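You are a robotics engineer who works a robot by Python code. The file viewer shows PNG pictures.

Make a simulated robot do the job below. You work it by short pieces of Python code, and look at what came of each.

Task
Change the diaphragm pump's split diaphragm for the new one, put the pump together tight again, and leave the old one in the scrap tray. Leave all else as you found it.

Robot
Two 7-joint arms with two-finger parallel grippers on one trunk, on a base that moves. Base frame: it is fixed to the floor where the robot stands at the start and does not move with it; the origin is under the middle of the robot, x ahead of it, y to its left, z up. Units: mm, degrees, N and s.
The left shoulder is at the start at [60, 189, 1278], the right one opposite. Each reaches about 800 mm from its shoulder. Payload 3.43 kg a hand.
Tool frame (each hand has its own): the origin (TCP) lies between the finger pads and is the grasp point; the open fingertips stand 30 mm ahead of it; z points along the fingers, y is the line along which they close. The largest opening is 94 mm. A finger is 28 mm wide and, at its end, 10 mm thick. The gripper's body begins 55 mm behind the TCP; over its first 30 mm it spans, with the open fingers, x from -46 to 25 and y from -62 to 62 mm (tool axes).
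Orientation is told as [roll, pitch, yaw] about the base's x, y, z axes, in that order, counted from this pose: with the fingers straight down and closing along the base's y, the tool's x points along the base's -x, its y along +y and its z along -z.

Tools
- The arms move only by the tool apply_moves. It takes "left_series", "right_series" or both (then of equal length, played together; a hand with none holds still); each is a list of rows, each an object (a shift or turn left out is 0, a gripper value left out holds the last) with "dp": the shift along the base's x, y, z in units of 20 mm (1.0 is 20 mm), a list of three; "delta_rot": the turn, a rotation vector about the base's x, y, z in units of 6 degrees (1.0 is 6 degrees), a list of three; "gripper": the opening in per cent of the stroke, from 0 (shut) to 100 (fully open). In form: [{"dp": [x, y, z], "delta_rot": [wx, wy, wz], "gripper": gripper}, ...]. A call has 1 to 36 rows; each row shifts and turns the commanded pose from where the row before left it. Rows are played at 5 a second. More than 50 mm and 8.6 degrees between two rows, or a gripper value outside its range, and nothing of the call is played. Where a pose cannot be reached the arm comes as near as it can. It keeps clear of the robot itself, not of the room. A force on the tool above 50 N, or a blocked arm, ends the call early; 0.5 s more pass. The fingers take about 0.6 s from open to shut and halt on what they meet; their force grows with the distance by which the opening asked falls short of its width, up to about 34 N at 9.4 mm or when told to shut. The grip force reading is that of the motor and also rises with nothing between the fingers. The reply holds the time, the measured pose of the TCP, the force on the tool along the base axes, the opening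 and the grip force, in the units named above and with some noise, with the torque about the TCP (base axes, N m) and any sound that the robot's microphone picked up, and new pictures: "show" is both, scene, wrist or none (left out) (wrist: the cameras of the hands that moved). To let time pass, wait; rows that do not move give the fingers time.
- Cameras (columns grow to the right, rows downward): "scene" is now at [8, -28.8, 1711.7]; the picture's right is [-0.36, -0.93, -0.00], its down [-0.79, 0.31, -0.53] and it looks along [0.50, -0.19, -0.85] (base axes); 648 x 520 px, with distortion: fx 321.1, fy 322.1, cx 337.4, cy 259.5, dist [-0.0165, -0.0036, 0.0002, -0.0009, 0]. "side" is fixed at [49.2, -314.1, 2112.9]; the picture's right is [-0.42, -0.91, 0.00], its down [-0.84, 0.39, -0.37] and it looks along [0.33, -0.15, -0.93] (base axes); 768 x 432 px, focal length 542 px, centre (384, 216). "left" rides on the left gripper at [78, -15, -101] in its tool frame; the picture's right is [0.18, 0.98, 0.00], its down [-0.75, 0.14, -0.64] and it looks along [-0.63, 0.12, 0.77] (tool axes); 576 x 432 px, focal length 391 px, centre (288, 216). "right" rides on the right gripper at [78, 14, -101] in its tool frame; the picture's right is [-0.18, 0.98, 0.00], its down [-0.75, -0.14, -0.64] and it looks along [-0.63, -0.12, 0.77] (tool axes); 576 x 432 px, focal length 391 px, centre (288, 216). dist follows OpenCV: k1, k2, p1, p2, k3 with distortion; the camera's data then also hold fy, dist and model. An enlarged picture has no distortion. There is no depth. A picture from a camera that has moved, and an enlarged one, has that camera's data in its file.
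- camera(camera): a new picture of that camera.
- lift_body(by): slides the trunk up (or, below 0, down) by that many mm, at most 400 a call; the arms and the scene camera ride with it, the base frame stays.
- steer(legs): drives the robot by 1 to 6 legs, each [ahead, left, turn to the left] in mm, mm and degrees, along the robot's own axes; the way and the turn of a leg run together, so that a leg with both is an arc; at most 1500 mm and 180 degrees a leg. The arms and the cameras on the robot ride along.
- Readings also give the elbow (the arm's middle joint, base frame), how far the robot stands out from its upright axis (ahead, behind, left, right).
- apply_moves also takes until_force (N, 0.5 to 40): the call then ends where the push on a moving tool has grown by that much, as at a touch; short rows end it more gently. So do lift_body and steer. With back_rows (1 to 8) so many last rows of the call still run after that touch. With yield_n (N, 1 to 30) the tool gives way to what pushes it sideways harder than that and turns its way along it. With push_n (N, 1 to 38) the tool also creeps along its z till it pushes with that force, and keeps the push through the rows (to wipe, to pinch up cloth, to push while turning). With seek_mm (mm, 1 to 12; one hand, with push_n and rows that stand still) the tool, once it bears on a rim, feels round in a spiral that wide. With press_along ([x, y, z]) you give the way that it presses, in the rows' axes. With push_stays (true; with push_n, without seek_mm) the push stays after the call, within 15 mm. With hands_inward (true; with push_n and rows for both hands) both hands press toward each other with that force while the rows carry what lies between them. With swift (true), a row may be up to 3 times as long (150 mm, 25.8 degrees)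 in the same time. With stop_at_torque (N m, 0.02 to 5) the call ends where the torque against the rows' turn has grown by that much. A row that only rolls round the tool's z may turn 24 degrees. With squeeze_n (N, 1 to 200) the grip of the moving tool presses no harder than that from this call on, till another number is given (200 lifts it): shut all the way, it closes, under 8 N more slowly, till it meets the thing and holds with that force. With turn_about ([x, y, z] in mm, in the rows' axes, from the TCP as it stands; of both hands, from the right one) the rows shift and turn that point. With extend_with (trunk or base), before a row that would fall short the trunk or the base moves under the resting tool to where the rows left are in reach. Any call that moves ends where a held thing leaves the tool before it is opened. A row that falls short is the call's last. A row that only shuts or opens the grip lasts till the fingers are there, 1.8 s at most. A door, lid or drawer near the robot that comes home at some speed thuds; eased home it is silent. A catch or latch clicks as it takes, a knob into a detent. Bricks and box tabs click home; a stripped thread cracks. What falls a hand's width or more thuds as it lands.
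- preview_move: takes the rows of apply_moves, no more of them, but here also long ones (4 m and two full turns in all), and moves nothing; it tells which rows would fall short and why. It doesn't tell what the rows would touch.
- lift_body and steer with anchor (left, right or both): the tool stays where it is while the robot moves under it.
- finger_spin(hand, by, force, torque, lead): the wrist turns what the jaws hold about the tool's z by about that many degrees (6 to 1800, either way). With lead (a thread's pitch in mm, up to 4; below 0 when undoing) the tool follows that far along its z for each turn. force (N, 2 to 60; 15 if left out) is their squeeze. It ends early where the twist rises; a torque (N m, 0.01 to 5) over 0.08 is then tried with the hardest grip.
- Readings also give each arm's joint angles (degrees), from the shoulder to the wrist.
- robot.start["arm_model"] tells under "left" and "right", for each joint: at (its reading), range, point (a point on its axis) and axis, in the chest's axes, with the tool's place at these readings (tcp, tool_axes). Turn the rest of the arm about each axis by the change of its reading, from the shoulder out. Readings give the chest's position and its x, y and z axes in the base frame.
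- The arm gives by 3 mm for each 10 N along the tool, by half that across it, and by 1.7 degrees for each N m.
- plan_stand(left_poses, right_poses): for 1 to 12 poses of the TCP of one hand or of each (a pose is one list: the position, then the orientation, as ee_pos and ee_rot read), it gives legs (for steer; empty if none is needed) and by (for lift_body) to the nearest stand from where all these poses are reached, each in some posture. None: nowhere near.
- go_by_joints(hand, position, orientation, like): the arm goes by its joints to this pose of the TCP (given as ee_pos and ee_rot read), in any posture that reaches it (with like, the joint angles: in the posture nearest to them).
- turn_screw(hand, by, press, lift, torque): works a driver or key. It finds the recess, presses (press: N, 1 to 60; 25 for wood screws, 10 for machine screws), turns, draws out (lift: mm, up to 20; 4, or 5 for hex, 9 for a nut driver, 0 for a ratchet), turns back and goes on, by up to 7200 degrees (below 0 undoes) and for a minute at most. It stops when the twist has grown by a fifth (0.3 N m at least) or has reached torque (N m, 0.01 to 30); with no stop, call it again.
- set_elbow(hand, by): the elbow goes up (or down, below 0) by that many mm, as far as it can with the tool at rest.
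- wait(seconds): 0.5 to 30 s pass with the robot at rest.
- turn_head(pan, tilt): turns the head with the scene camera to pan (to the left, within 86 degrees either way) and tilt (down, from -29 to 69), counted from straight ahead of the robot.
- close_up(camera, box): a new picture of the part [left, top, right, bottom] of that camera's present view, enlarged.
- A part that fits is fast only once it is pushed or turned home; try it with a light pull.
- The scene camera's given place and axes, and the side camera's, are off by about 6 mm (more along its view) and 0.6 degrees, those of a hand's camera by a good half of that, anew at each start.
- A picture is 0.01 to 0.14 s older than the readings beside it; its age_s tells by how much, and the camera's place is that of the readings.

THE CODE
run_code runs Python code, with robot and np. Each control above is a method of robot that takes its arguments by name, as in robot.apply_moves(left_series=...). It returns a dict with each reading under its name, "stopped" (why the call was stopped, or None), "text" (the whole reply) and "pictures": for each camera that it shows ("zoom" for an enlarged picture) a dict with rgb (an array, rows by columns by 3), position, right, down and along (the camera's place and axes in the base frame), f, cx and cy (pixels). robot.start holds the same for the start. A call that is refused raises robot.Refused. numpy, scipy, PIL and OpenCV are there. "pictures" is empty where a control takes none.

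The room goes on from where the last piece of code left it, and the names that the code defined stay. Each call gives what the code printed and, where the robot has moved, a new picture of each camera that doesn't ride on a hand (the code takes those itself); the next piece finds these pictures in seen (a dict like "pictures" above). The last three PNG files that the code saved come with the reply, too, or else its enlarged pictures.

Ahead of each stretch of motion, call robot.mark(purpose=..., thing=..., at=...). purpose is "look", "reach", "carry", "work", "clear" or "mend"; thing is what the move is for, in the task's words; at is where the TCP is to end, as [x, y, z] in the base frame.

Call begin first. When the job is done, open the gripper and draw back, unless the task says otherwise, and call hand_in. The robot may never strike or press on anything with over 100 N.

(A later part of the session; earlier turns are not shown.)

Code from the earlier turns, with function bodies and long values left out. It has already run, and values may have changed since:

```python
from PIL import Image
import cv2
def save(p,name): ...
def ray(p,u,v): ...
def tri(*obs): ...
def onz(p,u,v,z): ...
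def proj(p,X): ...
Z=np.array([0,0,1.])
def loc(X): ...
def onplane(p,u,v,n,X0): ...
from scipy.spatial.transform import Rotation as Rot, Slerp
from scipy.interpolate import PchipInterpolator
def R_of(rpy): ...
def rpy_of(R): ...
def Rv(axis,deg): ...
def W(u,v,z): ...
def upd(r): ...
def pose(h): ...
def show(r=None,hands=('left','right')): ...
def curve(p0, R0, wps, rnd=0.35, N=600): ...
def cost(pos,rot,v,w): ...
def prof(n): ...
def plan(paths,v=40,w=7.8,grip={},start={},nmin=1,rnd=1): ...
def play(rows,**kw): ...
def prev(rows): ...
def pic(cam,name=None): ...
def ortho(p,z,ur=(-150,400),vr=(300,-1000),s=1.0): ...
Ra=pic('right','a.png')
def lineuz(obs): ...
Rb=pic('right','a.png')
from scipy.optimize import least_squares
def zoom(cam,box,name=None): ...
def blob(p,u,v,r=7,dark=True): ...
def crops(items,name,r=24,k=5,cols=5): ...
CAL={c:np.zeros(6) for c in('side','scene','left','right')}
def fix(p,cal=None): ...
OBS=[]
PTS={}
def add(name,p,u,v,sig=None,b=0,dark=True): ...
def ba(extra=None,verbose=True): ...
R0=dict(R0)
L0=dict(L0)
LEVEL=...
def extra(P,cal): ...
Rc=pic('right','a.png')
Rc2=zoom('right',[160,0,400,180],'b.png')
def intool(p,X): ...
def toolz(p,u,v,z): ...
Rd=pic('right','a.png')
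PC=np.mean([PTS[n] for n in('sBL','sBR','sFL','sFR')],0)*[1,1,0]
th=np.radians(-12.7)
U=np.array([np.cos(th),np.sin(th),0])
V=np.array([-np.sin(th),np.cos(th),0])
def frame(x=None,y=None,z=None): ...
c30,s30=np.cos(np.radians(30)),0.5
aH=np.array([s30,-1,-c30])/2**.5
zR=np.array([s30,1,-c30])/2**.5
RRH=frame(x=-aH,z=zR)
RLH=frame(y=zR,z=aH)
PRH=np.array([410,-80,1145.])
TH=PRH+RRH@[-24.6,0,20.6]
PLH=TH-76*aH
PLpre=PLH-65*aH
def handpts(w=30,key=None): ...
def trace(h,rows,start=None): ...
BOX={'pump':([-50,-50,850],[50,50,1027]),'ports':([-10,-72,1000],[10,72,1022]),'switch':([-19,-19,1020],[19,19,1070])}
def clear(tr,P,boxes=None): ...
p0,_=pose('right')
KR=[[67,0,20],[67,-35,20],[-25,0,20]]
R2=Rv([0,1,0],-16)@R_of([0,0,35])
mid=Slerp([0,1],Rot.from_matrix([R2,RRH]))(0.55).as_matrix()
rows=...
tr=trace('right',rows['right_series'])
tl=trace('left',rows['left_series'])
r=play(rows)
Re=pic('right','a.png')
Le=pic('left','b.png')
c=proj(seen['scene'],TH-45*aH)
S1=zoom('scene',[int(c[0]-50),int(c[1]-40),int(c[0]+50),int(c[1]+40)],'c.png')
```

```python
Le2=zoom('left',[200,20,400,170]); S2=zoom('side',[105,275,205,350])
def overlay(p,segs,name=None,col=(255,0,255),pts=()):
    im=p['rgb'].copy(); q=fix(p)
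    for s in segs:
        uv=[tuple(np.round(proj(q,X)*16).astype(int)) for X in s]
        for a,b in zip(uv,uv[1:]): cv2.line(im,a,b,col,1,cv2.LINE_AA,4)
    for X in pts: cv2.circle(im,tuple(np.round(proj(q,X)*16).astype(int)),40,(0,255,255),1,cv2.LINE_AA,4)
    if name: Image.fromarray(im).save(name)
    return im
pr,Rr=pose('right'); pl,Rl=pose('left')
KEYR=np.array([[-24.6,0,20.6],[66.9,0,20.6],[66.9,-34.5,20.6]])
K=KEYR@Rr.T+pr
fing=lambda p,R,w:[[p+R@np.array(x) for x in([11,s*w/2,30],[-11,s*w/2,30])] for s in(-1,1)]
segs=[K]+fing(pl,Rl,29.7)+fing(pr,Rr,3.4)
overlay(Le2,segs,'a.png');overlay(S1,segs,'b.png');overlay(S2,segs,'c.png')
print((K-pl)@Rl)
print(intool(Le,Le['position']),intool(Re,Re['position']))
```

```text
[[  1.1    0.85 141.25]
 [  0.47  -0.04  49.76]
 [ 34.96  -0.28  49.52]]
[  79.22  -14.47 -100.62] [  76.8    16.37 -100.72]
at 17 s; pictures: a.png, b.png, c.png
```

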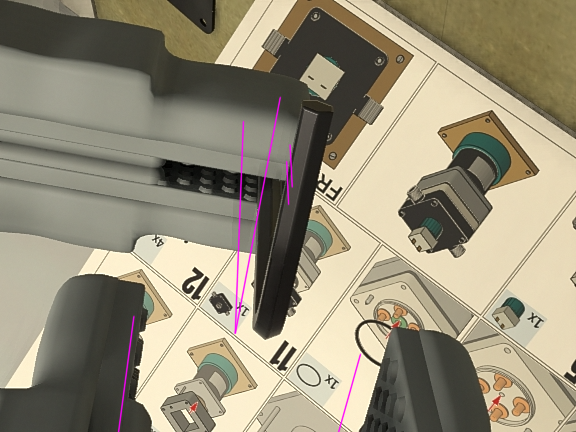

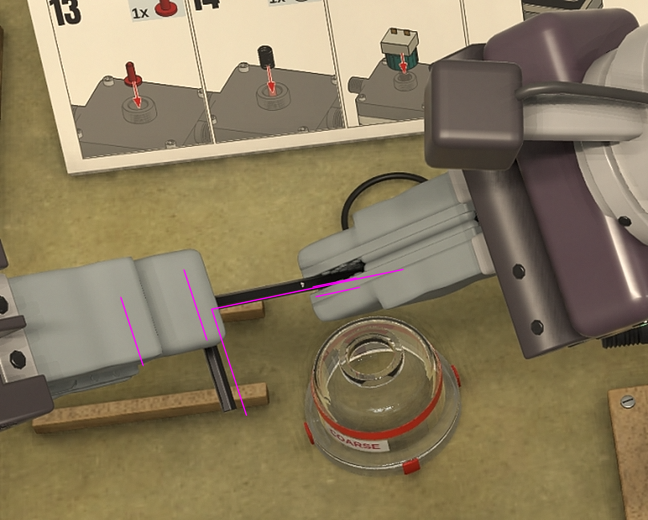

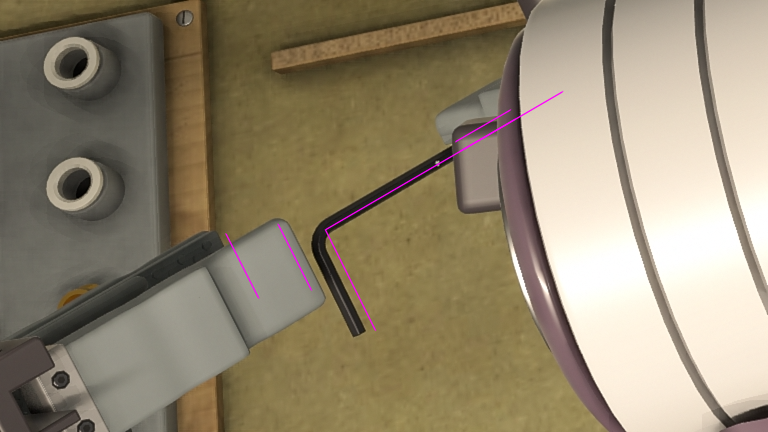

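```python
PLH=pr+Rr@np.array([52,0,22.6]); RLH2=frame(y=Rr[:,2],z=-Rr[:,0])
robot.mark(purpose='reach',thing='hex key',at=PLH.tolist())
r=play(plan({'left':[(PLH,RLH2)]},v=20,grip={'left':(20,0.4)})); show(r)
pr,Rr=pose('right'); pl,Rl=pose('left')
KEYR=np.array([[-22.5,0,22.6],[69,0,22.6],[69,-34.5,22.6]]); K=KEYR@Rr.T+pr
print((K-pl)@Rl)
Rf=pic('right','a.png'); Lf=pic('left','b.png')
S2=zoom('side',[115,275,205,343],'c.png')
```

```text
t 18.9 stopped: None
  left pos [397.2, -22.9, 1164.7] rot [-44.9, -29.5, 0.3] F [0.5, 0.4, 0.1] T [0.0, 0.0, -0.05] w 19.8 gf 0.1 q [-14.5, -0.6, 46.0, 111.8, 111.9, 39.8, -101.6]
  right pos [408.1, -78.0, 1144.6] rot [39.1, 38.2, -63.3] F [-0.6, -0.2, 0.4] T [0.01, 0.03, 0.02] w 3.4 gf 20.9 q [7.2, 15.8, 28.1, 121.8, 97.4, 49.0, -20.9]
[[  0.54  -0.37  77.46]
 [  0.51  -0.62 -14.04]
 [ 35.01  -0.43 -14.05]]
at 19 s; pictures: scene, side, a.png, b.png, c.png
```

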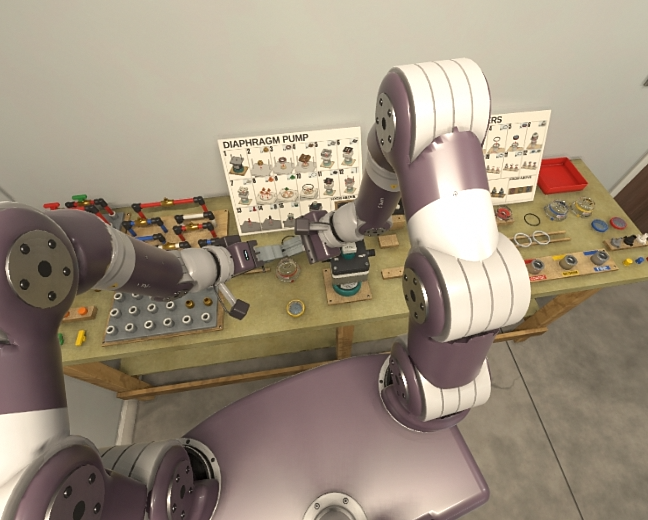

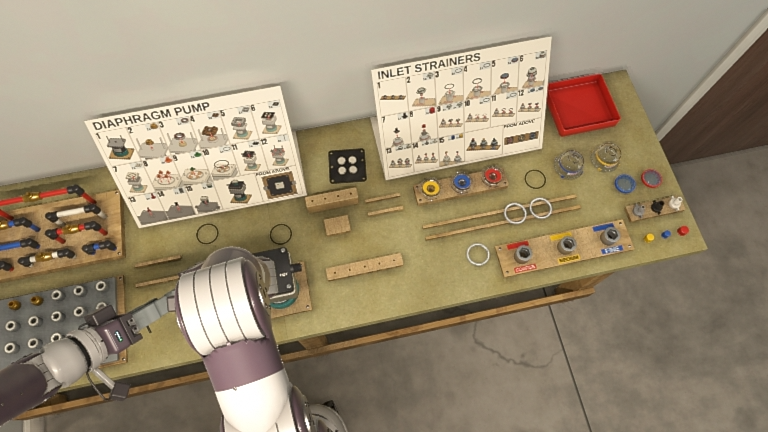

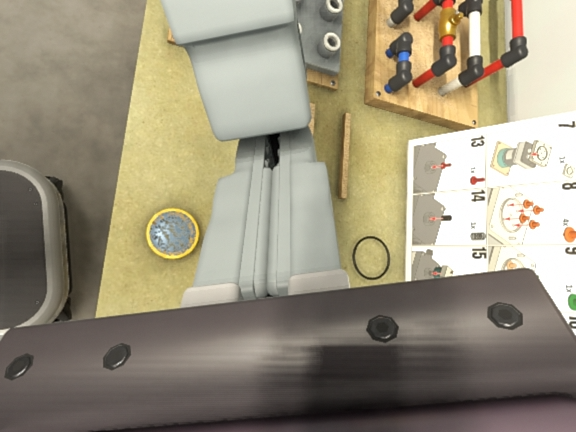

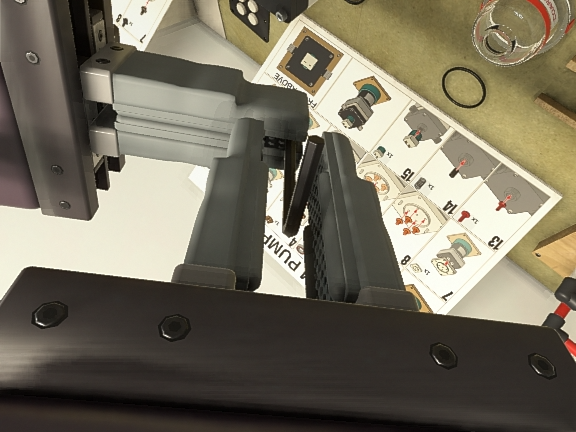

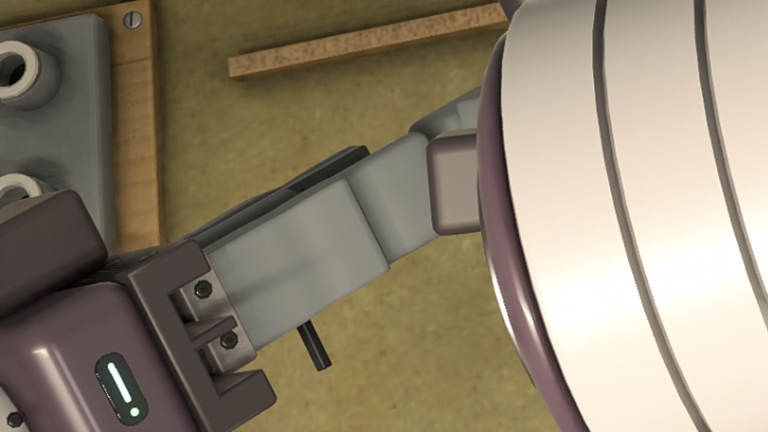

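```python
for q,z in [((216,134),3),((310,122),3),((188,46),3),((299,28),3)]: print(toolz(Rf,*q,z))
r=upd(robot.apply_moves(left_series=[{'gripper':0}],squeeze_n=200)); show(r)
Lg=zoom('left',[200,60,400,260],'a.png')
```

```text
[ 24.27 -10.84   3.  ]
[23.24 17.21  3.  ]
[ 49.62 -10.58   3.  ]
[48.87 18.09  3.  ]
t 19.5 stopped: None
  left pos [397.5, -22.8, 1164.8] rot [-44.9, -29.5, 0.2] F [-1.1, -0.3, -0.4] T [0.02, 0.02, 0.0] w 7.2 gf 33.8 q [-14.4, -0.6, 45.9, 111.8, 111.7, 39.8, -101.5]
  right pos [408.3, -78.0, 1144.5] rot [39.1, 38.1, -63.4] F [0.0, -0.2, -0.4] T [0.01, -0.01, -0.03] w 3.4 gf 21.0 q [7.2, 15.8, 28.1, 121.8, 97.4, 49.0, -20.8]
at 20 s; pictures: scene, side, a.png
```

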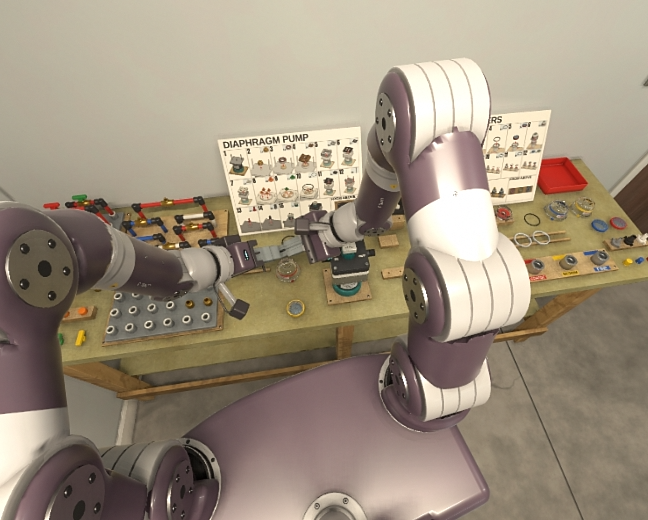

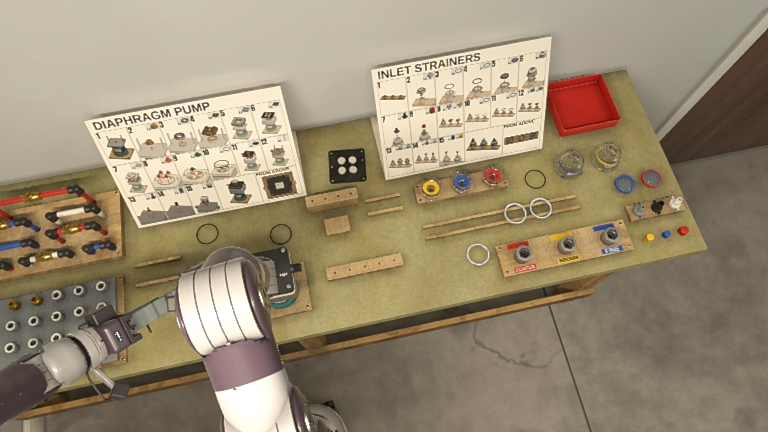

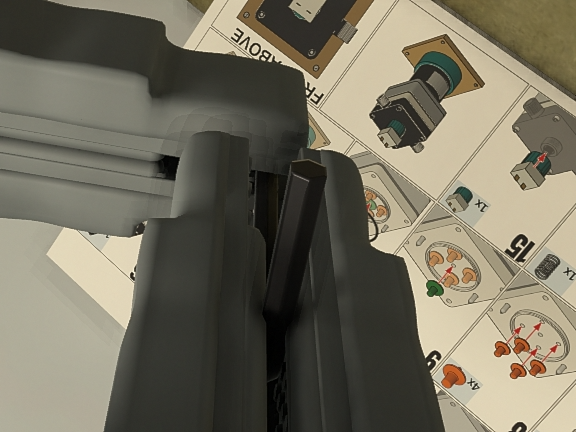

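```python
r=upd(robot.wait(seconds=0.5)); show(r)
Lg=zoom('left',[200,60,400,260],'a.png')
```

```text
t 20.0 stopped: None
  left pos [397.7, -22.8, 1164.7] rot [-44.9, -29.5, 0.3] F [0.7, -0.3, 0.1] T [-0.02, 0.03, 0.02] w 7.2 gf 34.0 q [-14.4, -0.6, 45.9, 111.8, 111.7, 39.8, -101.5]
  right pos [408.4, -78.0, 1144.5] rot [39.1, 38.1, -63.4] F [0.4, 0.1, 0.4] T [-0.01, 0.01, -0.05] w 3.4 gf 21.0 q [7.2, 15.8, 28.1, 121.8, 97.5, 49.0, -20.8]
at 20 s; pictures: scene, side, a.png
```

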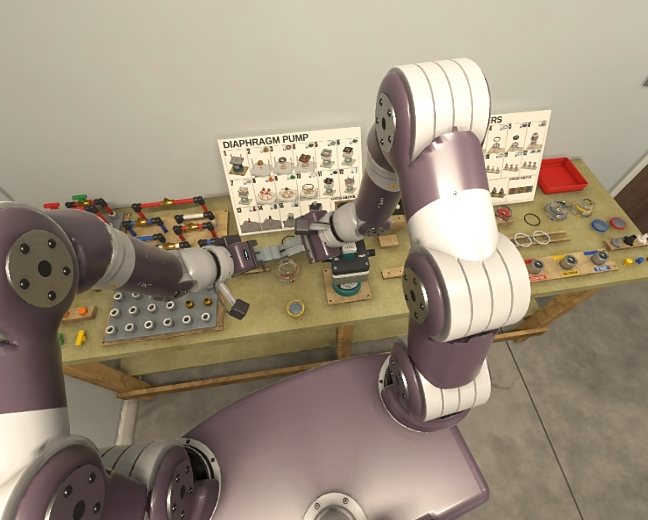

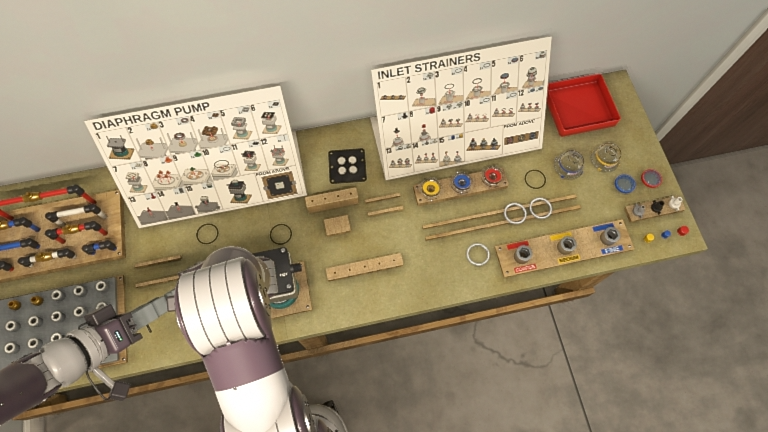

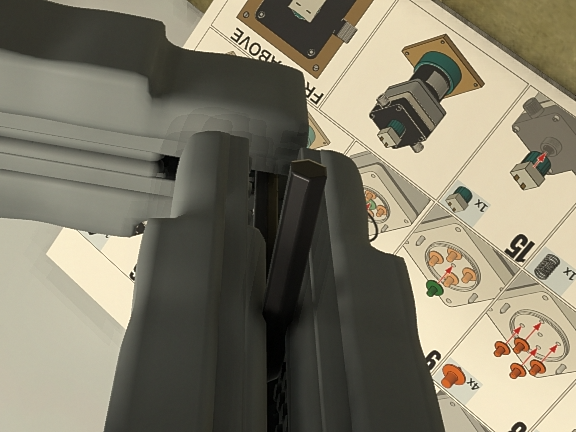

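```python
HAND=dict(pr=pose('right'),pl=pose('left'))
pr,Rr=pose('right'); pl,Rl=pose('left')
BASE=np.array([39,-222,0.]); BH=-3.0; b0=np.array([2,-2.1,0]); 
def pre(p,R): M=Rv(Z,-(BH+0.1)); return b0+M@(np.array(p,float)-BASE),M@R
Rstand=Rv([0,1,0],-10)@Rv([1,0,0],22)@R_of([0,0,80]); Pstand=np.array([440,-455,1140.])
prs,Rrs=pre(Pstand,Rstand); pls,Rls=pre([PTS['sFL'][0]-10,PTS['sFL'][1]+5,1165],R_of([0,0,-13]))
print(prs,pls)
rows=plan({'right':[(pr-40*Rr[:,2]+[0,-5,-5],Rr),(prs,Rrs)],'left':[(pl+[0,6,3],Rl),(pls,Rls)]})
print(len(rows['left_series'])); pv=prev(rows)
tr=trace('right',rows['right_series']); tl=trace('left',rows['left_series'])
KL=[[0,0,77],[0,0,60],[35,0,-15]]
print(clear(tr,handpts(25)),clear(tl,handpts(7,KL)))
print([round(min(np.linalg.norm((handpts(25)@a[1].T+a[0])[:,None]-(handpts(7,KL)@b[1].T+b[0])[None],axis=2).ravel())) for a,b in zip(tr,tl)])
if 'every row' in pv['text']:
    robot.mark(purpose='clear',thing='hex key',at=prs.tolist())
    r=upd(robot.apply_moves(right_series=[{'gripper':24}])); show(r)
    r=play(rows); show(r)
    Lh=pic('left','a.png'); Rh=pic('right','b.png')
```

```text
[ 414.27 -214.51 1140.  ] [ 346.45   66.95 1165.  ]
24
right hand would fall short: row 8, 10 (row 8: joint 6 at its end (1 is at the shoulder); short by 4.0 mm and 3.0 degrees; another posture of the arm reaches the last pose; with extend_with the robot looks for a place from which the rows are in reach)
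(np.float64(37.3), 24, 'switch', array([14. , 22.5, 30. ])) (np.float64(120.6), 0, 'ports', array([ 0.,  0., 77.]))
[15, 19, 35, 51, 66, 81, 95, 108, 122, 135, 147, 159, 170, 178, 179, 178, 177, 177, 177, 178, 180, 182, 185, 187, 188]
at 20 s; pictures: scene, side
```

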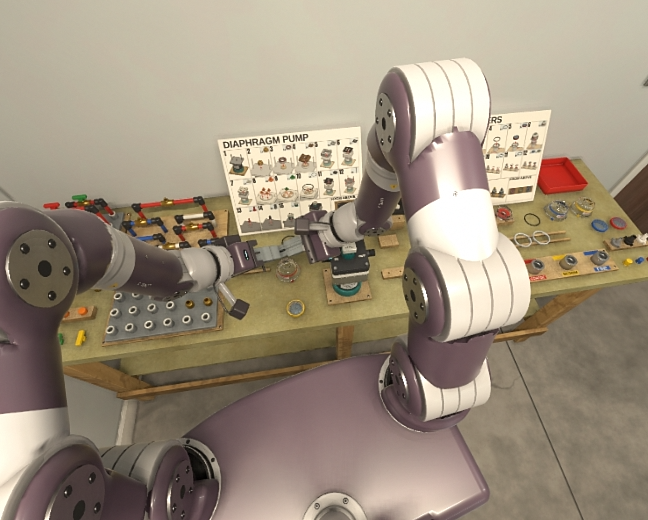

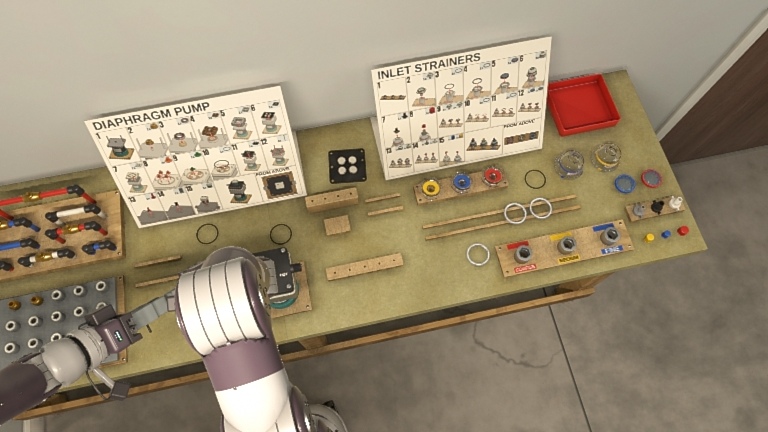

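```python
def swtw(Ra,Rb,t,long=False):
    za,zb=Ra[:,2],Rb[:,2]; ax=np.cross(za,zb); s=np.linalg.norm(ax); ang=np.arctan2(s,za@zb)
    rv=ax/s*ang if s>1e-9 else np.zeros(3)
    Mt=(Rot.from_rotvec(rv).as_matrix()@Ra).T@Rb; tw=np.arctan2(Mt[1,0],Mt[0,0])
    if long: tw-=2*np.pi*np.sign(tw)
    return Rot.from_rotvec(rv*t).as_matrix()@Ra@Rot.from_rotvec([0,0,tw*t]).as_matrix()
def curve(p0,R0,wps,rnd=1,N=400):
    P=[np.array(p0,float)];Rs=[R0]
    for p,R in wps:
        P.append(P[-1] if p is None else np.array(p,float)); Rs.append(Rs[-1] if R is None else R)
    P=np.array(P); rot=Rot.from_matrix(np.array(Rs))
    ang=np.degrees((rot[1:]*rot[:-1].inv()).magnitude())
    seg=np.maximum(np.maximum(np.linalg.norm(np.diff(P,axis=0),axis=1),ang*5.5),1e-3)
    s=np.r_[0,np.cumsum(seg)]; t=np.linspace(0,s[-1],N)
    pos=PchipInterpolator(s,P)(t) if (len(s)>2 and rnd) else np.array([np.interp(t,s,P[:,i]) for i in range(3)]).T
    k=np.clip(np.searchsorted(s,t,side='right')-1,0,len(seg)-1)
    return pos,Rot.from_matrix(np.array([swtw(Rs[i],Rs[i+1],(x-s[i])/seg[i]) for i,x in zip(k,t)]))
rows=plan({'right':[(pr-40*Rr[:,2]+[0,-5,-5],Rr),(prs,Rrs)],'left':[(pl+[0,6,3],Rl),(pls,Rls)]})
print(len(rows['left_series'])); pv=prev(rows)
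tr=trace('right',rows['right_series']); tl=trace('left',rows['left_series'])
print(clear(tr,handpts(25)),clear(tl,handpts(7,KL)))
print([round(min(np.linalg.norm((handpts(25)@a[1].T+a[0])[:,None]-(handpts(7,KL)@b[1].T+b[0])[None],axis=2).ravel())) for a,b in zip(tr,tl)])
if 'every row' in pv['text']:
    robot.mark(purpose='clear',thing='hex key',at=prs.tolist())
    r=upd(robot.apply_moves(right_series=[{'gripper':24}])); show(r)
    r=play(rows); show(r)
    Lh=pic('left','a.png'); Rh=pic('right','b.png')
```

```text
24
every row is in reach
(np.float64(37.3), 24, 'switch', array([14. , 22.5, 30. ])) (np.float64(120.6), 0, 'ports', array([ 0.,  0., 77.]))
[15, 19, 35, 52, 67, 81, 95, 109, 122, 135, 147, 159, 170, 176, 174, 173, 172, 172, 173, 175, 178, 181, 184, 187, 188]
t 20.6 stopped: None
  left pos [397.2, -23.5, 1165.1] rot [-45.0, -29.4, 0.3] F [-0.3, 0.4, 0.8] T [-0.05, 0.0, -0.01] w 7.2 gf 34.4 q [-14.4, -0.5, 45.9, 111.8, 111.7, 39.8, -101.4]
  right pos [408.6, -77.9, 1144.6] rot [39.0, 38.2, -63.4] F [-0.6, -0.3, -0.1] T [-0.01, 0.02, 0.0] w 22.5 gf 0.0 q [7.1, 15.8, 28.0, 121.8, 97.4, 49.0, -20.6]
t 25.9 stopped: None
  left pos [345.9, 65.7, 1165.0] rot [0.2, 0.4, -10.2] F [-0.5, -0.3, -0.5] T [0.01, -0.01, 0.0] w 7.2 gf 33.4 q [-23.4, 16.2, 2.7, 126.3, 0.0, 35.1, 13.2]
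  right pos [414.9, -215.1, 1141.2] rot [-6.8, -23.5, 86.3] F [0.8, 0.2, -0.4] T [-0.01, -0.03, -0.03] w 22.5 gf 0.1 q [17.9, 8.2, 35.3, 101.5, 39.0, 40.9, -134.1]
at 26 s; pictures: scene, side, a.png, b.png
```

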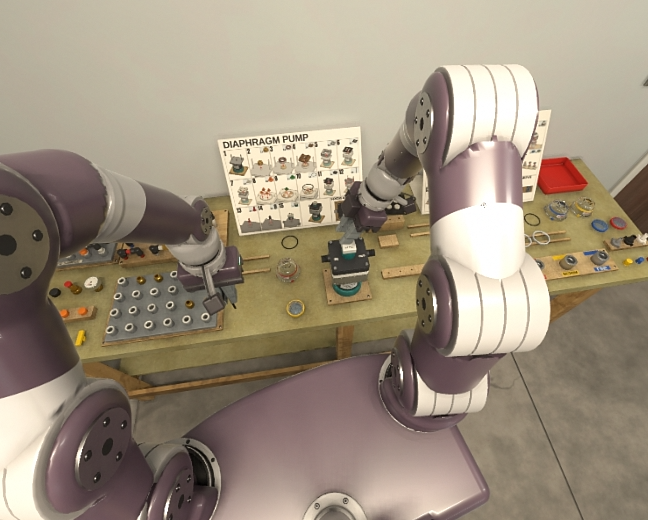

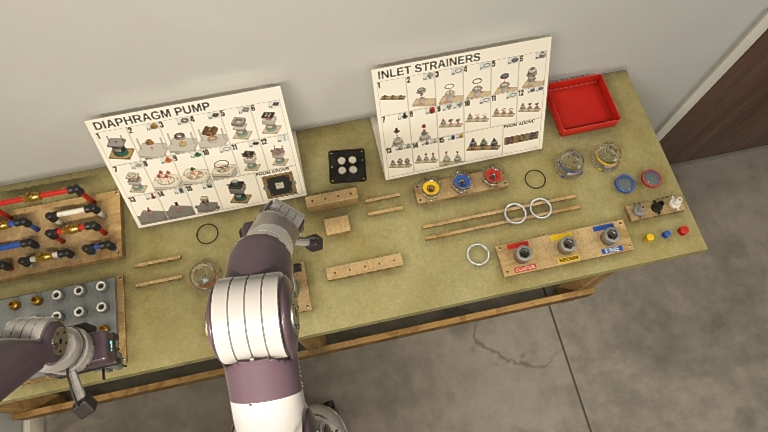

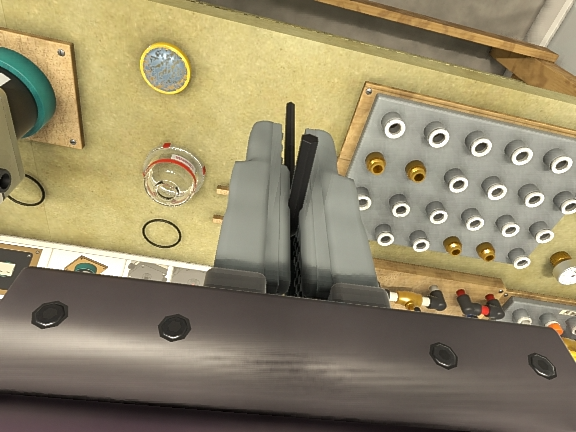

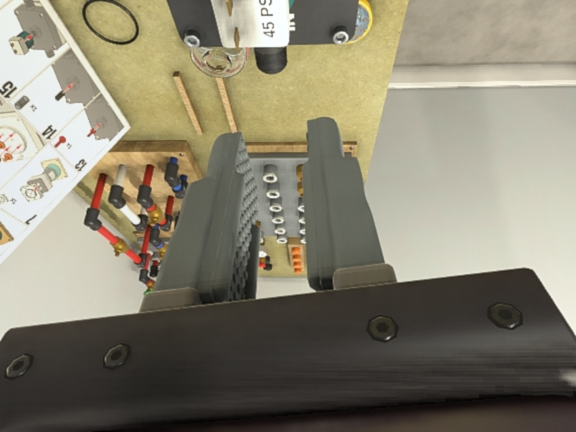

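```python
Lh2=zoom('left',[240,70,340,170]);Rh2=zoom('right',[160,0,380,100])
robot.mark(purpose='carry',thing='hex key',at=[386,-170,1165])
r=upd(robot.steer(legs=[[42,-219,-3]])); print(r['text'])
Li=pic('left','a.png'); Ri=pic('right','b.png'); save(Lh2,'c.png')
```

```text
t: 28.2
left_ee_pos: [384.4, -172.7, 1166.4]
left_ee_rot: [0.2, 0.2, -12.9]
left_force: [0.8, -0.3, 0.0]
left_wrist_torque: [0.02, 0.0, -0.05]
left_width: 7.2
left_finger_force: 34.3
left_joint angles: [-23.6, 16.1, 2.7, 126.5, -0.2, 34.9, 13.6]
left_elbow: [220.7, -94.5, 1575.3]
right_ee_pos: [440.5, -453.8, 1141.4]
right_ee_rot: [-6.7, -23.1, 83.5]
right_force: [-0.5, 0.5, 0.3]
right_wrist_torque: [-0.03, 0.0, 0.02]
right_width: 22.5
right_finger_force: 0.1
right_joint angles: [17.7, 8.0, 35.2, 101.6, 38.6, 40.6, -133.6]
right_elbow: [232.0, -467.4, 1528.6]
trunk travel left (down, up): [-854.0, 136.0]
robot x, y, heading: [36.5, -220.1, -2.7]
stands out: [456.0, 243.0, 275.0, 353.0]
chest position: [37.5, -220.2, 1281.7]
chest axes: [[0.9989, -0.0473, -0.0012], [0.0473, 0.9989, 0.0005], [0.0012, -0.0005, 1.0]]
head pan, tilt: [-21.1, 57.7]
at 28 s; pictures: scene, side, a.png, b.png, c.png
```

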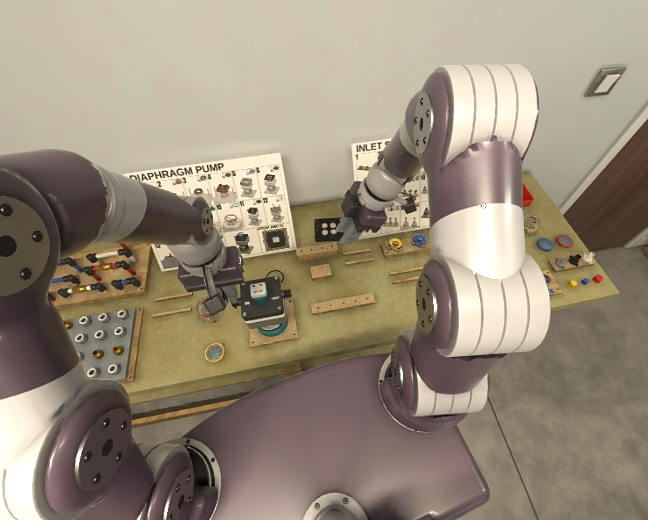

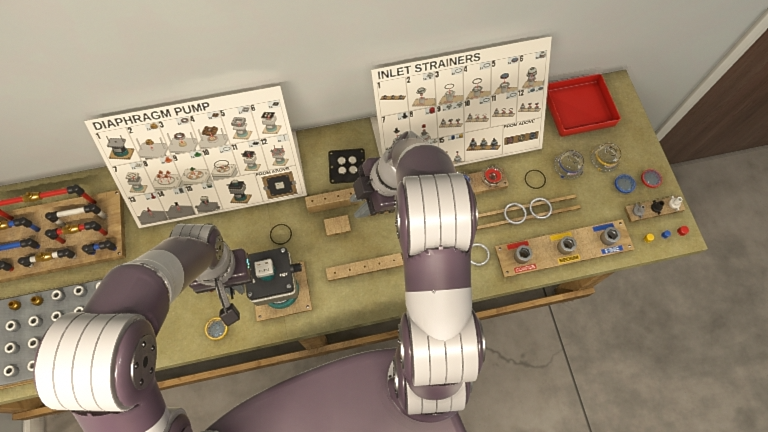

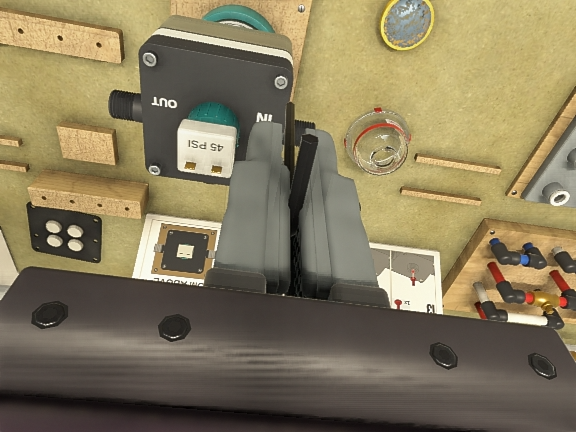

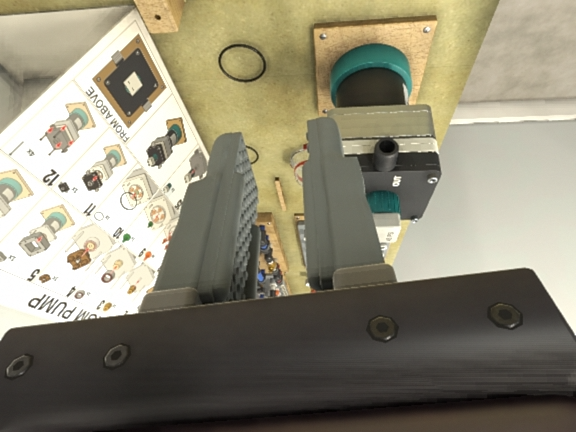

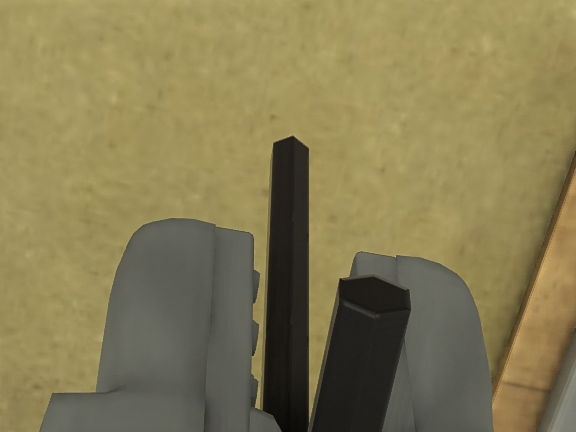

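```python
Li2=zoom('left',[130,40,310,190],'a.png'); Ri2=zoom('right',[310,10,460,240]); 
S3=zoom('scene',[225,265,305,335],'b.png'); A3=zoom('side',[222,240,322,315],'c.png')
print(Li2['f'],Ri2['f'],S3['f'],A3['f'])
```

```text
1126.4 734.6 2383.4 3121.1
at 28 s; pictures: a.png, b.png, c.png
```

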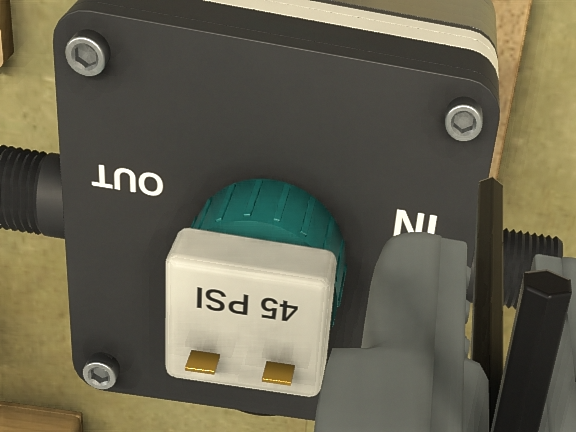

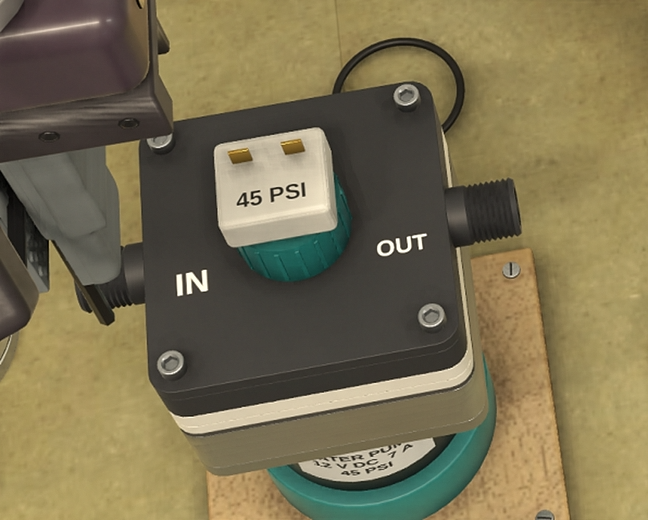

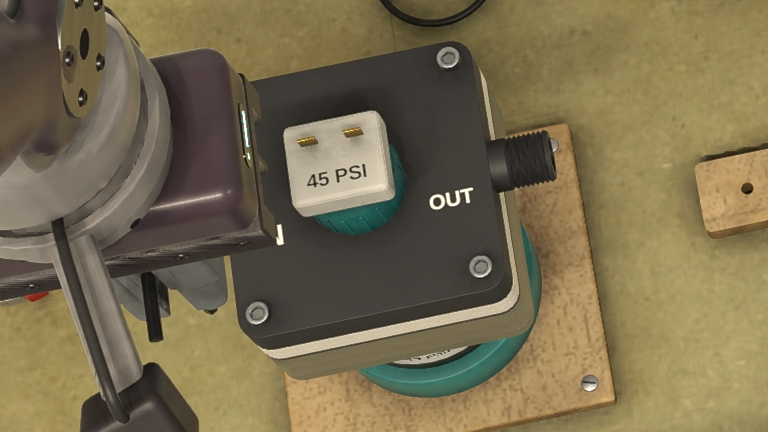

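```python
def camM(p): return np.array([p['right'],p['down'],p['along']],float).T
Ms={'left':[Le,Lf,Lh,Li],'right':[Ra,Rb,Rc,Rd,Re,Rf,Rh,Ri]}
for h in Ms: print(h,[intool(p,p['position']) for p in Ms[h]],Rot.from_matrix([p['tR'].T@camM(p) for p in Ms[h]]).mean().as_matrix().T*100)
def mount(h):
    s=1 if h=='right' else -1; Mz=Rv([0,0,1],s*10.5); t=np.radians(39.95)
    M=np.array([[0,1,0],[-np.cos(t),0,-np.sin(t)],[-np.sin(t),0,np.cos(t)]]).T
    return Mz@np.array([79.3,0,-101]),Mz@M
for h in Ms: print(mount(h)[0],mount(h)[1].T*100)
for h,p in (('left',L0),('right',R0),('left',Li),('right',Ri)):
    q=[(49,315),(174,327),(443,355),(542,365)] if h=='left' else [(19,366),(117,356),(382,328),(505,315)]
    if p in (L0,R0) if False else (p is Li or p is Ri): crops([(p,*x) for x in q],'a.png' if h=='left' else 'b.png',r=24,k=5,cols=4)
crops([(L0,157,104),(L0,420,149),(R0,149,149),(R0,410,103),(Rh,240,133),(Rh,308,121),(Rh,192,40),(Rh,341,37),(Ri,432,180),(Ri,411,220),(Ri,428,29),(Ri,323,36),(Li,302,8),(Lh,61,52),(Lh,72,142)],'c.png',r=12,k=8,cols=5)
```

```text
left [array([  79.22,  -14.47, -100.62]), array([  78.4 ,  -15.94, -100.1 ]), array([  78.01,  -14.98, -100.71]), array([ 76.82, -14.71, -98.98])] [[ 18.43  98.29   0.05]
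 [-75.32  14.15 -64.24]
 [-63.14  11.8   76.64]]
right [array([ 77.48,  15.31, -99.23]), array([  77.06,   16.07, -100.51]), array([  77.44,   14.69, -100.21]), array([  76.89,   14.73, -100.48]), array([  76.8 ,   16.37, -100.72]), array([  76.9 ,   16.43, -100.68]), array([ 78.28,  16.55, -99.62]), array([ 78.22,  14.42, -99.98])] [[-18.29  98.31   0.02]
 [-75.36 -14.01 -64.22]
 [-63.13 -11.76  76.65]]
[  77.97  -14.45 -101.  ] [[ 18.22  98.33   0.  ]
 [-75.38  13.97 -64.21]
 [-63.14  11.7   76.66]]
[  77.97   14.45 -101.  ] [[-18.22  98.33   0.  ]
 [-75.38 -13.97 -64.21]
 [-63.14 -11.7   76.66]]
at 28 s; pictures: a.png, b.png, c.png
```

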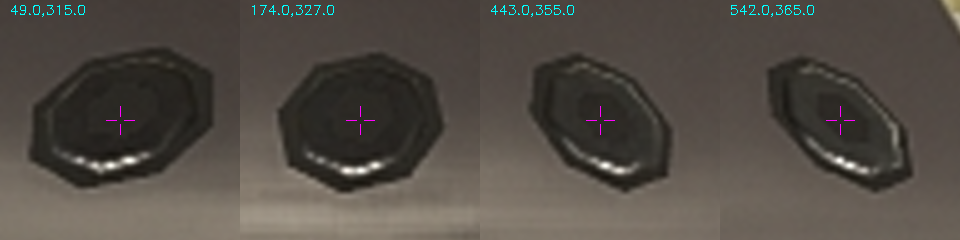

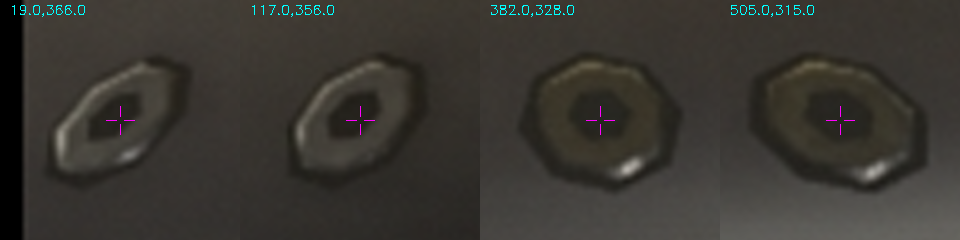

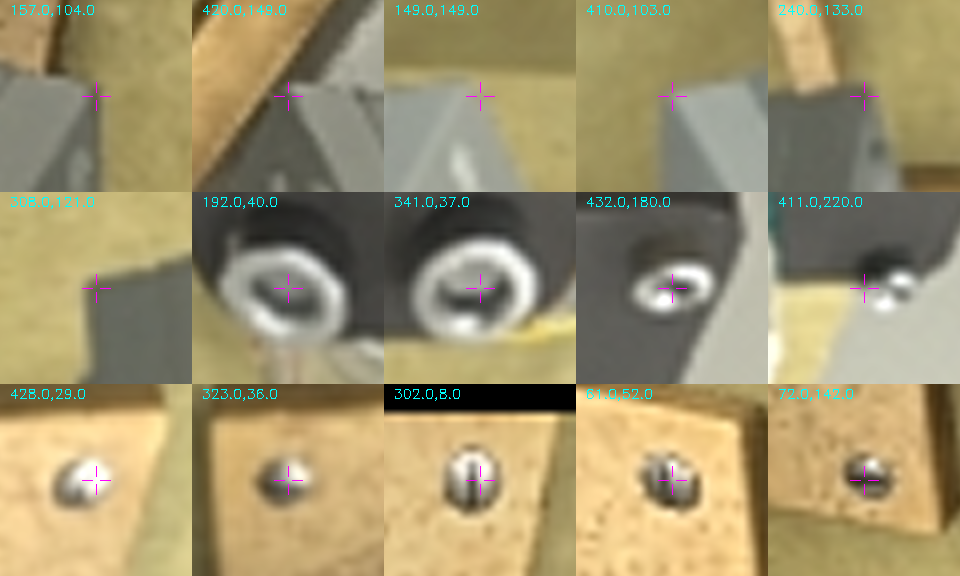

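```python
MOUNT={h:(np.array([77.8,(15.0 if h=='right' else -15.0),-100.5]),mount(h)[1]) for h in('left','right')}
def vkey(p): return (p['cam'],)+tuple(np.round(p['position'],1))+tuple(np.round(p['along'],3))
VIEW={}
def fix(p,cal=None,view=None):
    c=(cal or CAL)[p['cam']].copy(); vv=(VIEW if view is None else view).get(vkey(p))
    if vv is not None: c=c+vv
    M=camM(p); M2=M@Rot.from_rotvec(np.radians(c[3:])).as_matrix(); q=dict(p)
    q['position']=np.array(p['position'])+M@c[:3]; q['right'],q['down'],q['along']=M2.T
    return q
def own(p,cal=None):
    # the picture in its own tool frame
    t,M=MOUNT[p['cam']]; q=dict(p); q['position']=t; q['right'],q['down'],q['along']=M.T
    return fix(q,cal,{})
def toolof(p,view=None):
    q=fix(p,{p['cam']:np.zeros(6)},view); t,M=MOUNT[p['cam']]; R=camM(q)@M.T
    return q['position']-R@t,R
TOBS=[] # own camera: (p,u,v,sig,func(T))
XOBS=[] # other camera: (p,u,v,sig,handpic,func(T))
TP=dict(fx=11.5,fd=1.0,bx=25.,bz=-64.,y1=20.,y2=38.,kx=0.,ky=0.,kz=76.)
TSG=dict(fx=3,fd=1.5,bx=1.5,bz=10,y1=10,y2=10,kx=1.0,ky=0.5,kz=3); TP0=dict(TP)
def fc(p,u,v,s,w,sig): TOBS.append((p,u,v,sig,lambda T:[T['fx'],s*(w/2+T['fd']),30]))
fc(Lh2,253,235,-1,7.2,3);fc(Lh2,357,253,1,7.2,3);fc(Le2,144,283,-1,29.7,2.5);fc(Le2,389,328,1,29.7,2.5);fc(L0,155.5,102.5,-1,94,1.2);fc(L0,420.5,147.5,1,94,1.2)
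fc(Rc2,150,323,-1,36.5,2.5);fc(Rc2,399,281,1,36.5,2.5);fc(R0,147.5,147.5,-1,94,1.2);fc(R0,409,102.5,1,94,1.2);fc(Rh,240,131.5,-1,22.5,1.2);fc(Rh,306.5,120,1,22.5,1.2)
for p,q in ((Li,[(49.5,314.5),(174,327.3),(443.2,355.4),(542,365.5)]),(Ri,[(18.7,366.2),(116.6,355.8),(382.2,328.2),(504.8,315.4)])):
    for (u,v),(s,k) in zip(q,[(-1,'y2'),(-1,'y1'),(1,'y1'),(1,'y2')]): TOBS.append((p,u,v,1.5,lambda T,s=s,k=k:[T['bx'],s*T[k],T['bz']]))
ktf=lambda T:[T['kx'],T['ky'],T['kz']]
TOBS.append((Lh2,291,147,2.5,ktf))
def ba(verbose=True,only=None):
    names=sorted({o[0] for o in OBS}); names=[n for n in names if sum(o[0]==n for o in OBS)>=2]
    for n in names:
        if n not in PTS: PTS[n]=tri(*[(fix(p),u,v) for m,p,u,v,s in OBS if m==n])[0]
    obs=[o for o in OBS if o[0] in names]; cams=list(CAL)
    vk=sorted({vkey(p) for p in [o[1] for o in obs]+[o[0] for o in XOBS]+[o[4] for o in XOBS] if p['cam']!='side'}); tk=list(TP)
    x0=np.r_[np.concatenate([CAL[c] for c in cams]),np.concatenate([PTS[n] for n in names]),np.concatenate([VIEW.get(k,np.zeros(6)) for k in vk]),[TP[k] for k in tk]]
    sg={'side':[4,4,7,.4,.4,.4],'scene':[4,4,7,.4,.4,.4],'left':[2,2,3,.25,.25,.25],'right':[2,2,3,.25,.25,.25]}
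    n1=24+3*len(names); n2=n1+6*len(vk); vs=np.array([.6,.6,.6,.08,.08,.08])
    def un(x): return {c:x[6*i:6*i+6] for i,c in enumerate(cams)},{n:x[24+3*i:27+3*i] for i,n in enumerate(names)},{k:x[n1+6*i:n1+6*i+6] for i,k in enumerate(vk)},dict(zip(tk,x[n2:]))
    def f(x):
        cal,P,view,T=un(x); cache={}; res=[]
        def fx(p):
            if id(p) not in cache: cache[id(p)]=fix(p,cal,view)
            return cache[id(p)]
        for n,p,u,v,s in obs: res+=list((proj(fx(p),P[n])-[u,v])/s)
        for p,u,v,s,g in TOBS: res+=list((proj(own(p,cal),g(T))-[u,v])/s)
        for p,u,v,s,hp,g in XOBS:
            t,R=toolof(hp,view); res+=list((proj(fx(p),t+R@np.array(g(T)))-[u,v])/s)
        for c in cams: res+=list(cal[c]/sg[c])
        for k in vk: res+=list(view[k]/vs)
        res+=[(T[k]-TP0[k])/TSG[k] for k in tk]
        return np.r_[res,extra(P,cal)]
    s=least_squares(f,x0,loss='soft_l1',f_scale=2,max_nfev=15); cal,P,view,T=un(s.x)
    CAL.update(cal);PTS.update(P);VIEW.update(view);TP.update(T)
    sd=np.sqrt(np.diag(np.linalg.inv(s.jac.T@s.jac)))
    rr=np.linalg.norm(s.fun[:2*(len(obs)+len(TOBS)+len(XOBS))].reshape(-1,2),axis=1)
    if verbose:
        for i,c in enumerate(cams): print(c,CAL[c],'sd',sd[6*i:6*i+6])
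        print({k:(round(float(TP[k]),1),round(float(e),1)) for k,e in zip(tk,sd[n2:])}); print('tool res',rr[len(obs):])
        print('view max',np.abs(np.array([view[k] for k in vk])).max(0))
    for i,n in enumerate(names):
        if (verbose and not only) or (only and n in only): print(n,PTS[n],'sd',sd[24+3*i:27+3*i],' '.join(o[1]['cam'][:2]+':%.1f'%e for o,e in zip(obs,rr) if o[0]==n))
add('sFL',Li2,463,122.5);add('sFR',Li2,85.5,57);add('sBR',Li2,98,376)
add('sFL',S3,170.5,363);add('sFR',S3,432,315);add('sBR',S3,406,95);add('bBR',S3,511,270)
add('sBL',Rh,191.5,41);add('sFL',Rh,340.3,37.3);add('sFR',Ri,432,179.7);add('bFR',Ri,426.5,29);add('bBR',Ri,322.8,36)
add('bFL',Li,301.8,8);add('bFL',Lh,60.7,52);add('bBL',Lh,72.3,141.7);LEVEL[3].append('bBL')
add('bFR',A3,589.5,383)
for n,q in [('st1',(99,44)),('st2',(59,37)),('st3',(21,31))]: add(n,Li,*q,b=4)
add('rack1',Ri,157,17,b=5)
ba()
t,R=toolof(Li); overlay(S3,[[t+R@np.array(x) for x in([0,0,TP['kz']],[0,0,TP['kz']-91.5],[34.5,0,TP['kz']-91.5])]],'a.png')
```

```text
side [ 0.64 -0.68  2.98 -0.1   0.05 -0.03] sd [3.06 2.94 2.66 0.13 0.14 0.13]
scene [2.03 0.43 8.7  0.33 0.21 0.09] sd [2.39 2.35 2.8  0.16 0.16 0.17]
left [ 0.85 -0.35  1.73  0.17  0.01  0.06] sd [0.28 0.64 0.77 0.13 0.11 0.1 ]
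right [ 1.72 -0.96  1.25 -0.17  0.24 -0.08] sd [0.29 0.62 0.74 0.11 0.1  0.1 ]
{'fx': (13.3, 0.6), 'fd': (1.0, 0.2), 'bx': (24.1, 0.8), 'bz': (-64.3, 0.7), 'y1': (21.7, 0.3), 'y2': (39.5, 0.5), 'kx': (1.0, 0.9), 'ky': (1.2, 0.4), 'kz': (76.8, 2.2)}
tool res [0.89 0.38 0.76 1.46 1.93 0.88 0.43 0.16 0.74 0.58 0.54 0.36 0.11 0.15 0.08 0.17 0.17 0.05 0.12 0.2  0.98]
view max [1.21 0.88 0.54 0.06 0.06 0.04]
bBL [ 490.25 -180.62  861.19] sd [1.09 0.99 1.19] sc:0.2 le:0.2
bBR [ 465.59 -289.59  861.17] sd [0.58 0.76 1.18] ri:0.2 ri:0.2 sc:0.2 ri:0.1
bFL [ 390.64 -158.43  861.16] sd [0.65 0.62 1.18] si:0.3 sc:0.2 ri:0.6 le:0.3 le:0.5 le:0.4
bFR [ 366.33 -267.54  861.18] sd [0.64 0.69 1.18] si:0.3 sc:0.3 ri:0.9 ri:0.5 si:0.2
kshort [ 534.83 -426.56  868.07] sd [1.04 0.89 1.38] si:0.4 sc:0.4 ri:0.2
ktip [ 517.27 -330.47  868.06] sd [0.69 0.79 1.36] si:0.8 sc:0.6 ri:0.5 ri:0.9 ri:0.7
rack1 [ 595.3  -375.95  891.08] sd [0.92 0.72 1.26] si:0.2 sc:0.1 ri:0.4 ri:0.1 ri:0.6 ri:0.6
rack2 [ 588.36 -406.89  891.11] sd [0.89 0.69 1.28] si:0.3 sc:0.1 ri:0.2 ri:0.3
rack3 [ 581.4  -438.22  891.11] sd [1.15 1.   1.29] si:0.1 sc:0.1
rack4 [ 574.47 -469.36  891.11] sd [1.16 1.03 1.29] si:0.1 sc:0.0
sBL [ 475.63 -193.91 1023.7 ] sd [0.7  0.66 0.97] si:0.4 sc:0.5 ri:0.4
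sBR [ 458.57 -271.88 1023.73] sd [0.62 0.61 0.97] si:0.7 sc:0.4 le:0.1 sc:0.2
sFL [ 397.94 -176.61 1023.72] sd [0.5  0.48 0.95] si:0.3 sc:0.3 le:0.2 le:0.1 sc:0.5 ri:0.8
sFR [ 380.85 -254.24 1023.69] sd [0.49 0.53 0.95] si:0.5 sc:0.4 le:0.2 sc:0.6 ri:0.3
st1 [ 414.03 -356.8   862.83] sd [0.58 0.61 1.08] si:0.4 sc:0.4 si:0.3 ri:0.4 ri:0.4 le:0.3
st2 [ 406.14 -391.61  862.86] sd [0.68 0.71 1.11] si:0.3 sc:0.5 ri:0.2 le:0.0
st3 [ 398.28 -426.63  862.86] sd [0.69 0.72 1.11] si:0.2 ri:0.2 ri:0.1 le:0.1
st4 [ 390.48 -461.62  862.85] sd [0.78 0.75 1.11] si:0.2 ri:0.2 ri:0.2
st5 [ 382.59 -496.66  862.86] sd [0.78 0.76 1.11] si:0.3 ri:0.3 ri:0.5
at 28 s; pictures: a.png
```

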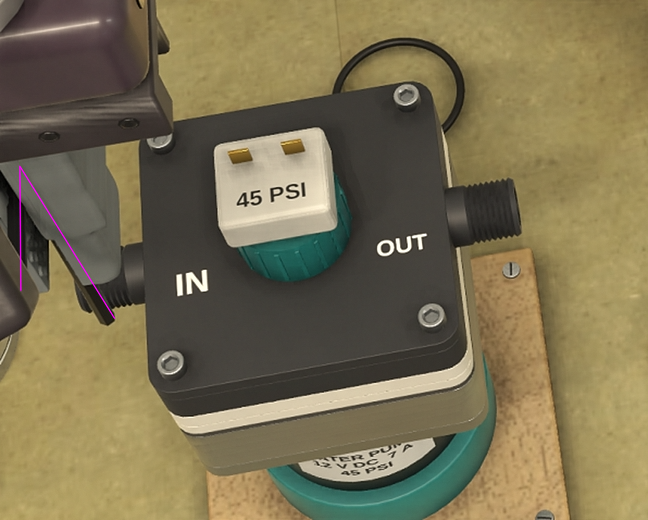

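```python
XOBS.append((S3,108,319,3,Li,ktf)); ba(only=['sFL'])
PC=np.mean([PTS[n] for n in('sBL','sBR','sFL','sFR')],0)*[1,1,0]
d=(PTS['sBL']-PTS['sFL'])+(PTS['sBR']-PTS['sFR']); e=(PTS['sBL']-PTS['sBR'])+(PTS['sFL']-PTS['sFR'])
th=(np.arctan2(d[1],d[0])+np.arctan2(e[1],e[0])-np.pi/2)/2; PY=np.degrees(th); U=np.array([np.cos(th),np.sin(th),0]); V=np.array([-np.sin(th),np.cos(th),0]); print(PC,PY)
KT=np.array(ktf(TP))
Rk=R_of([0,0,-13]); tgt=PTS['sFL']+[0,0,6]-Rk@KT
robot.mark(purpose='reach',thing='front left cover screw',at=tgt.tolist())
r=play(plan({'left':[(tgt+[0,0,25],Rk),(tgt,Rk)]},v=20)); show(r,['left']); print(tgt)
Lj=zoom('left',[240,60,340,160],'a.png'); S4=zoom('scene',[222,285,282,340],'b.png'); Rj=zoom('right',[380,190,450,260],'c.png')
t,R=toolof(Lj); print('tip',t+R@KT,'screw',PTS['sFL'],proj(fix(Lj),PTS['sFL']),proj(fix(S4),PTS['sFL']),proj(fix(S4),t+R@KT),proj(fix(Rj),t+R@KT))
```

```text
side [ 1.39 -1.07  3.29 -0.12  0.01 -0.07] sd [3.09 2.95 2.64 0.13 0.14 0.13]
scene [ 2.17  1.02 10.37  0.33  0.19  0.03] sd [2.37 2.31 2.72 0.16 0.16 0.17]
left [ 0.87 -0.97  2.56  0.19  0.06  0.06] sd [0.28 0.64 0.73 0.13 0.11 0.1 ]
right [ 1.65 -1.52  2.09 -0.1   0.22 -0.1 ] sd [0.28 0.61 0.71 0.11 0.1  0.1 ]
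{'fx': (13.9, 0.6), 'fd': (0.8, 0.1), 'bx': (24.4, 0.8), 'bz': (-63.5, 0.7), 'y1': (21.6, 0.3), 'y2': (39.3, 0.5), 'kx': (1.3, 0.9), 'ky': (1.3, 0.4), 'kz': (77.2, 2.1)}
tool res [0.5  0.48 0.73 1.39 1.28 0.42 0.41 0.12 0.38 0.71 0.63 0.37 0.12 0.17 0.08 0.15 0.2  0.08 0.11 0.15 1.07 0.72]
view max [1.08 0.62 0.28 0.05 0.06 0.03]
sFL [ 398.2  -176.48 1022.2 ] sd [0.49 0.47 0.92] si:0.2 sc:0.3 le:0.2 le:0.2 sc:0.4 ri:0.7
[ 428.56 -224.08    0.  ] -12.487920222130569
t 29.8 stopped: None
  left pos [397.5, -177.6, 1104.3] rot [0.2, 0.1, -12.9] F [-0.3, -0.2, 0.5] T [-0.01, -0.03, 0.04] w 7.2 gf 34.2 q [-23.3, 24.9, 7.3, 123.0, -0.3, 24.8, 13.4]
[ 399.19 -178.05 1105.4 ]
tip [ 398.6  -175.1  1028.02] screw [ 398.2  -176.48 1022.2 ] [275.44 166.23] [252.49 272.68] [240.53 263.84] [289.8  224.05]
at 30 s; pictures: scene, side, a.png, b.png, c.png
```

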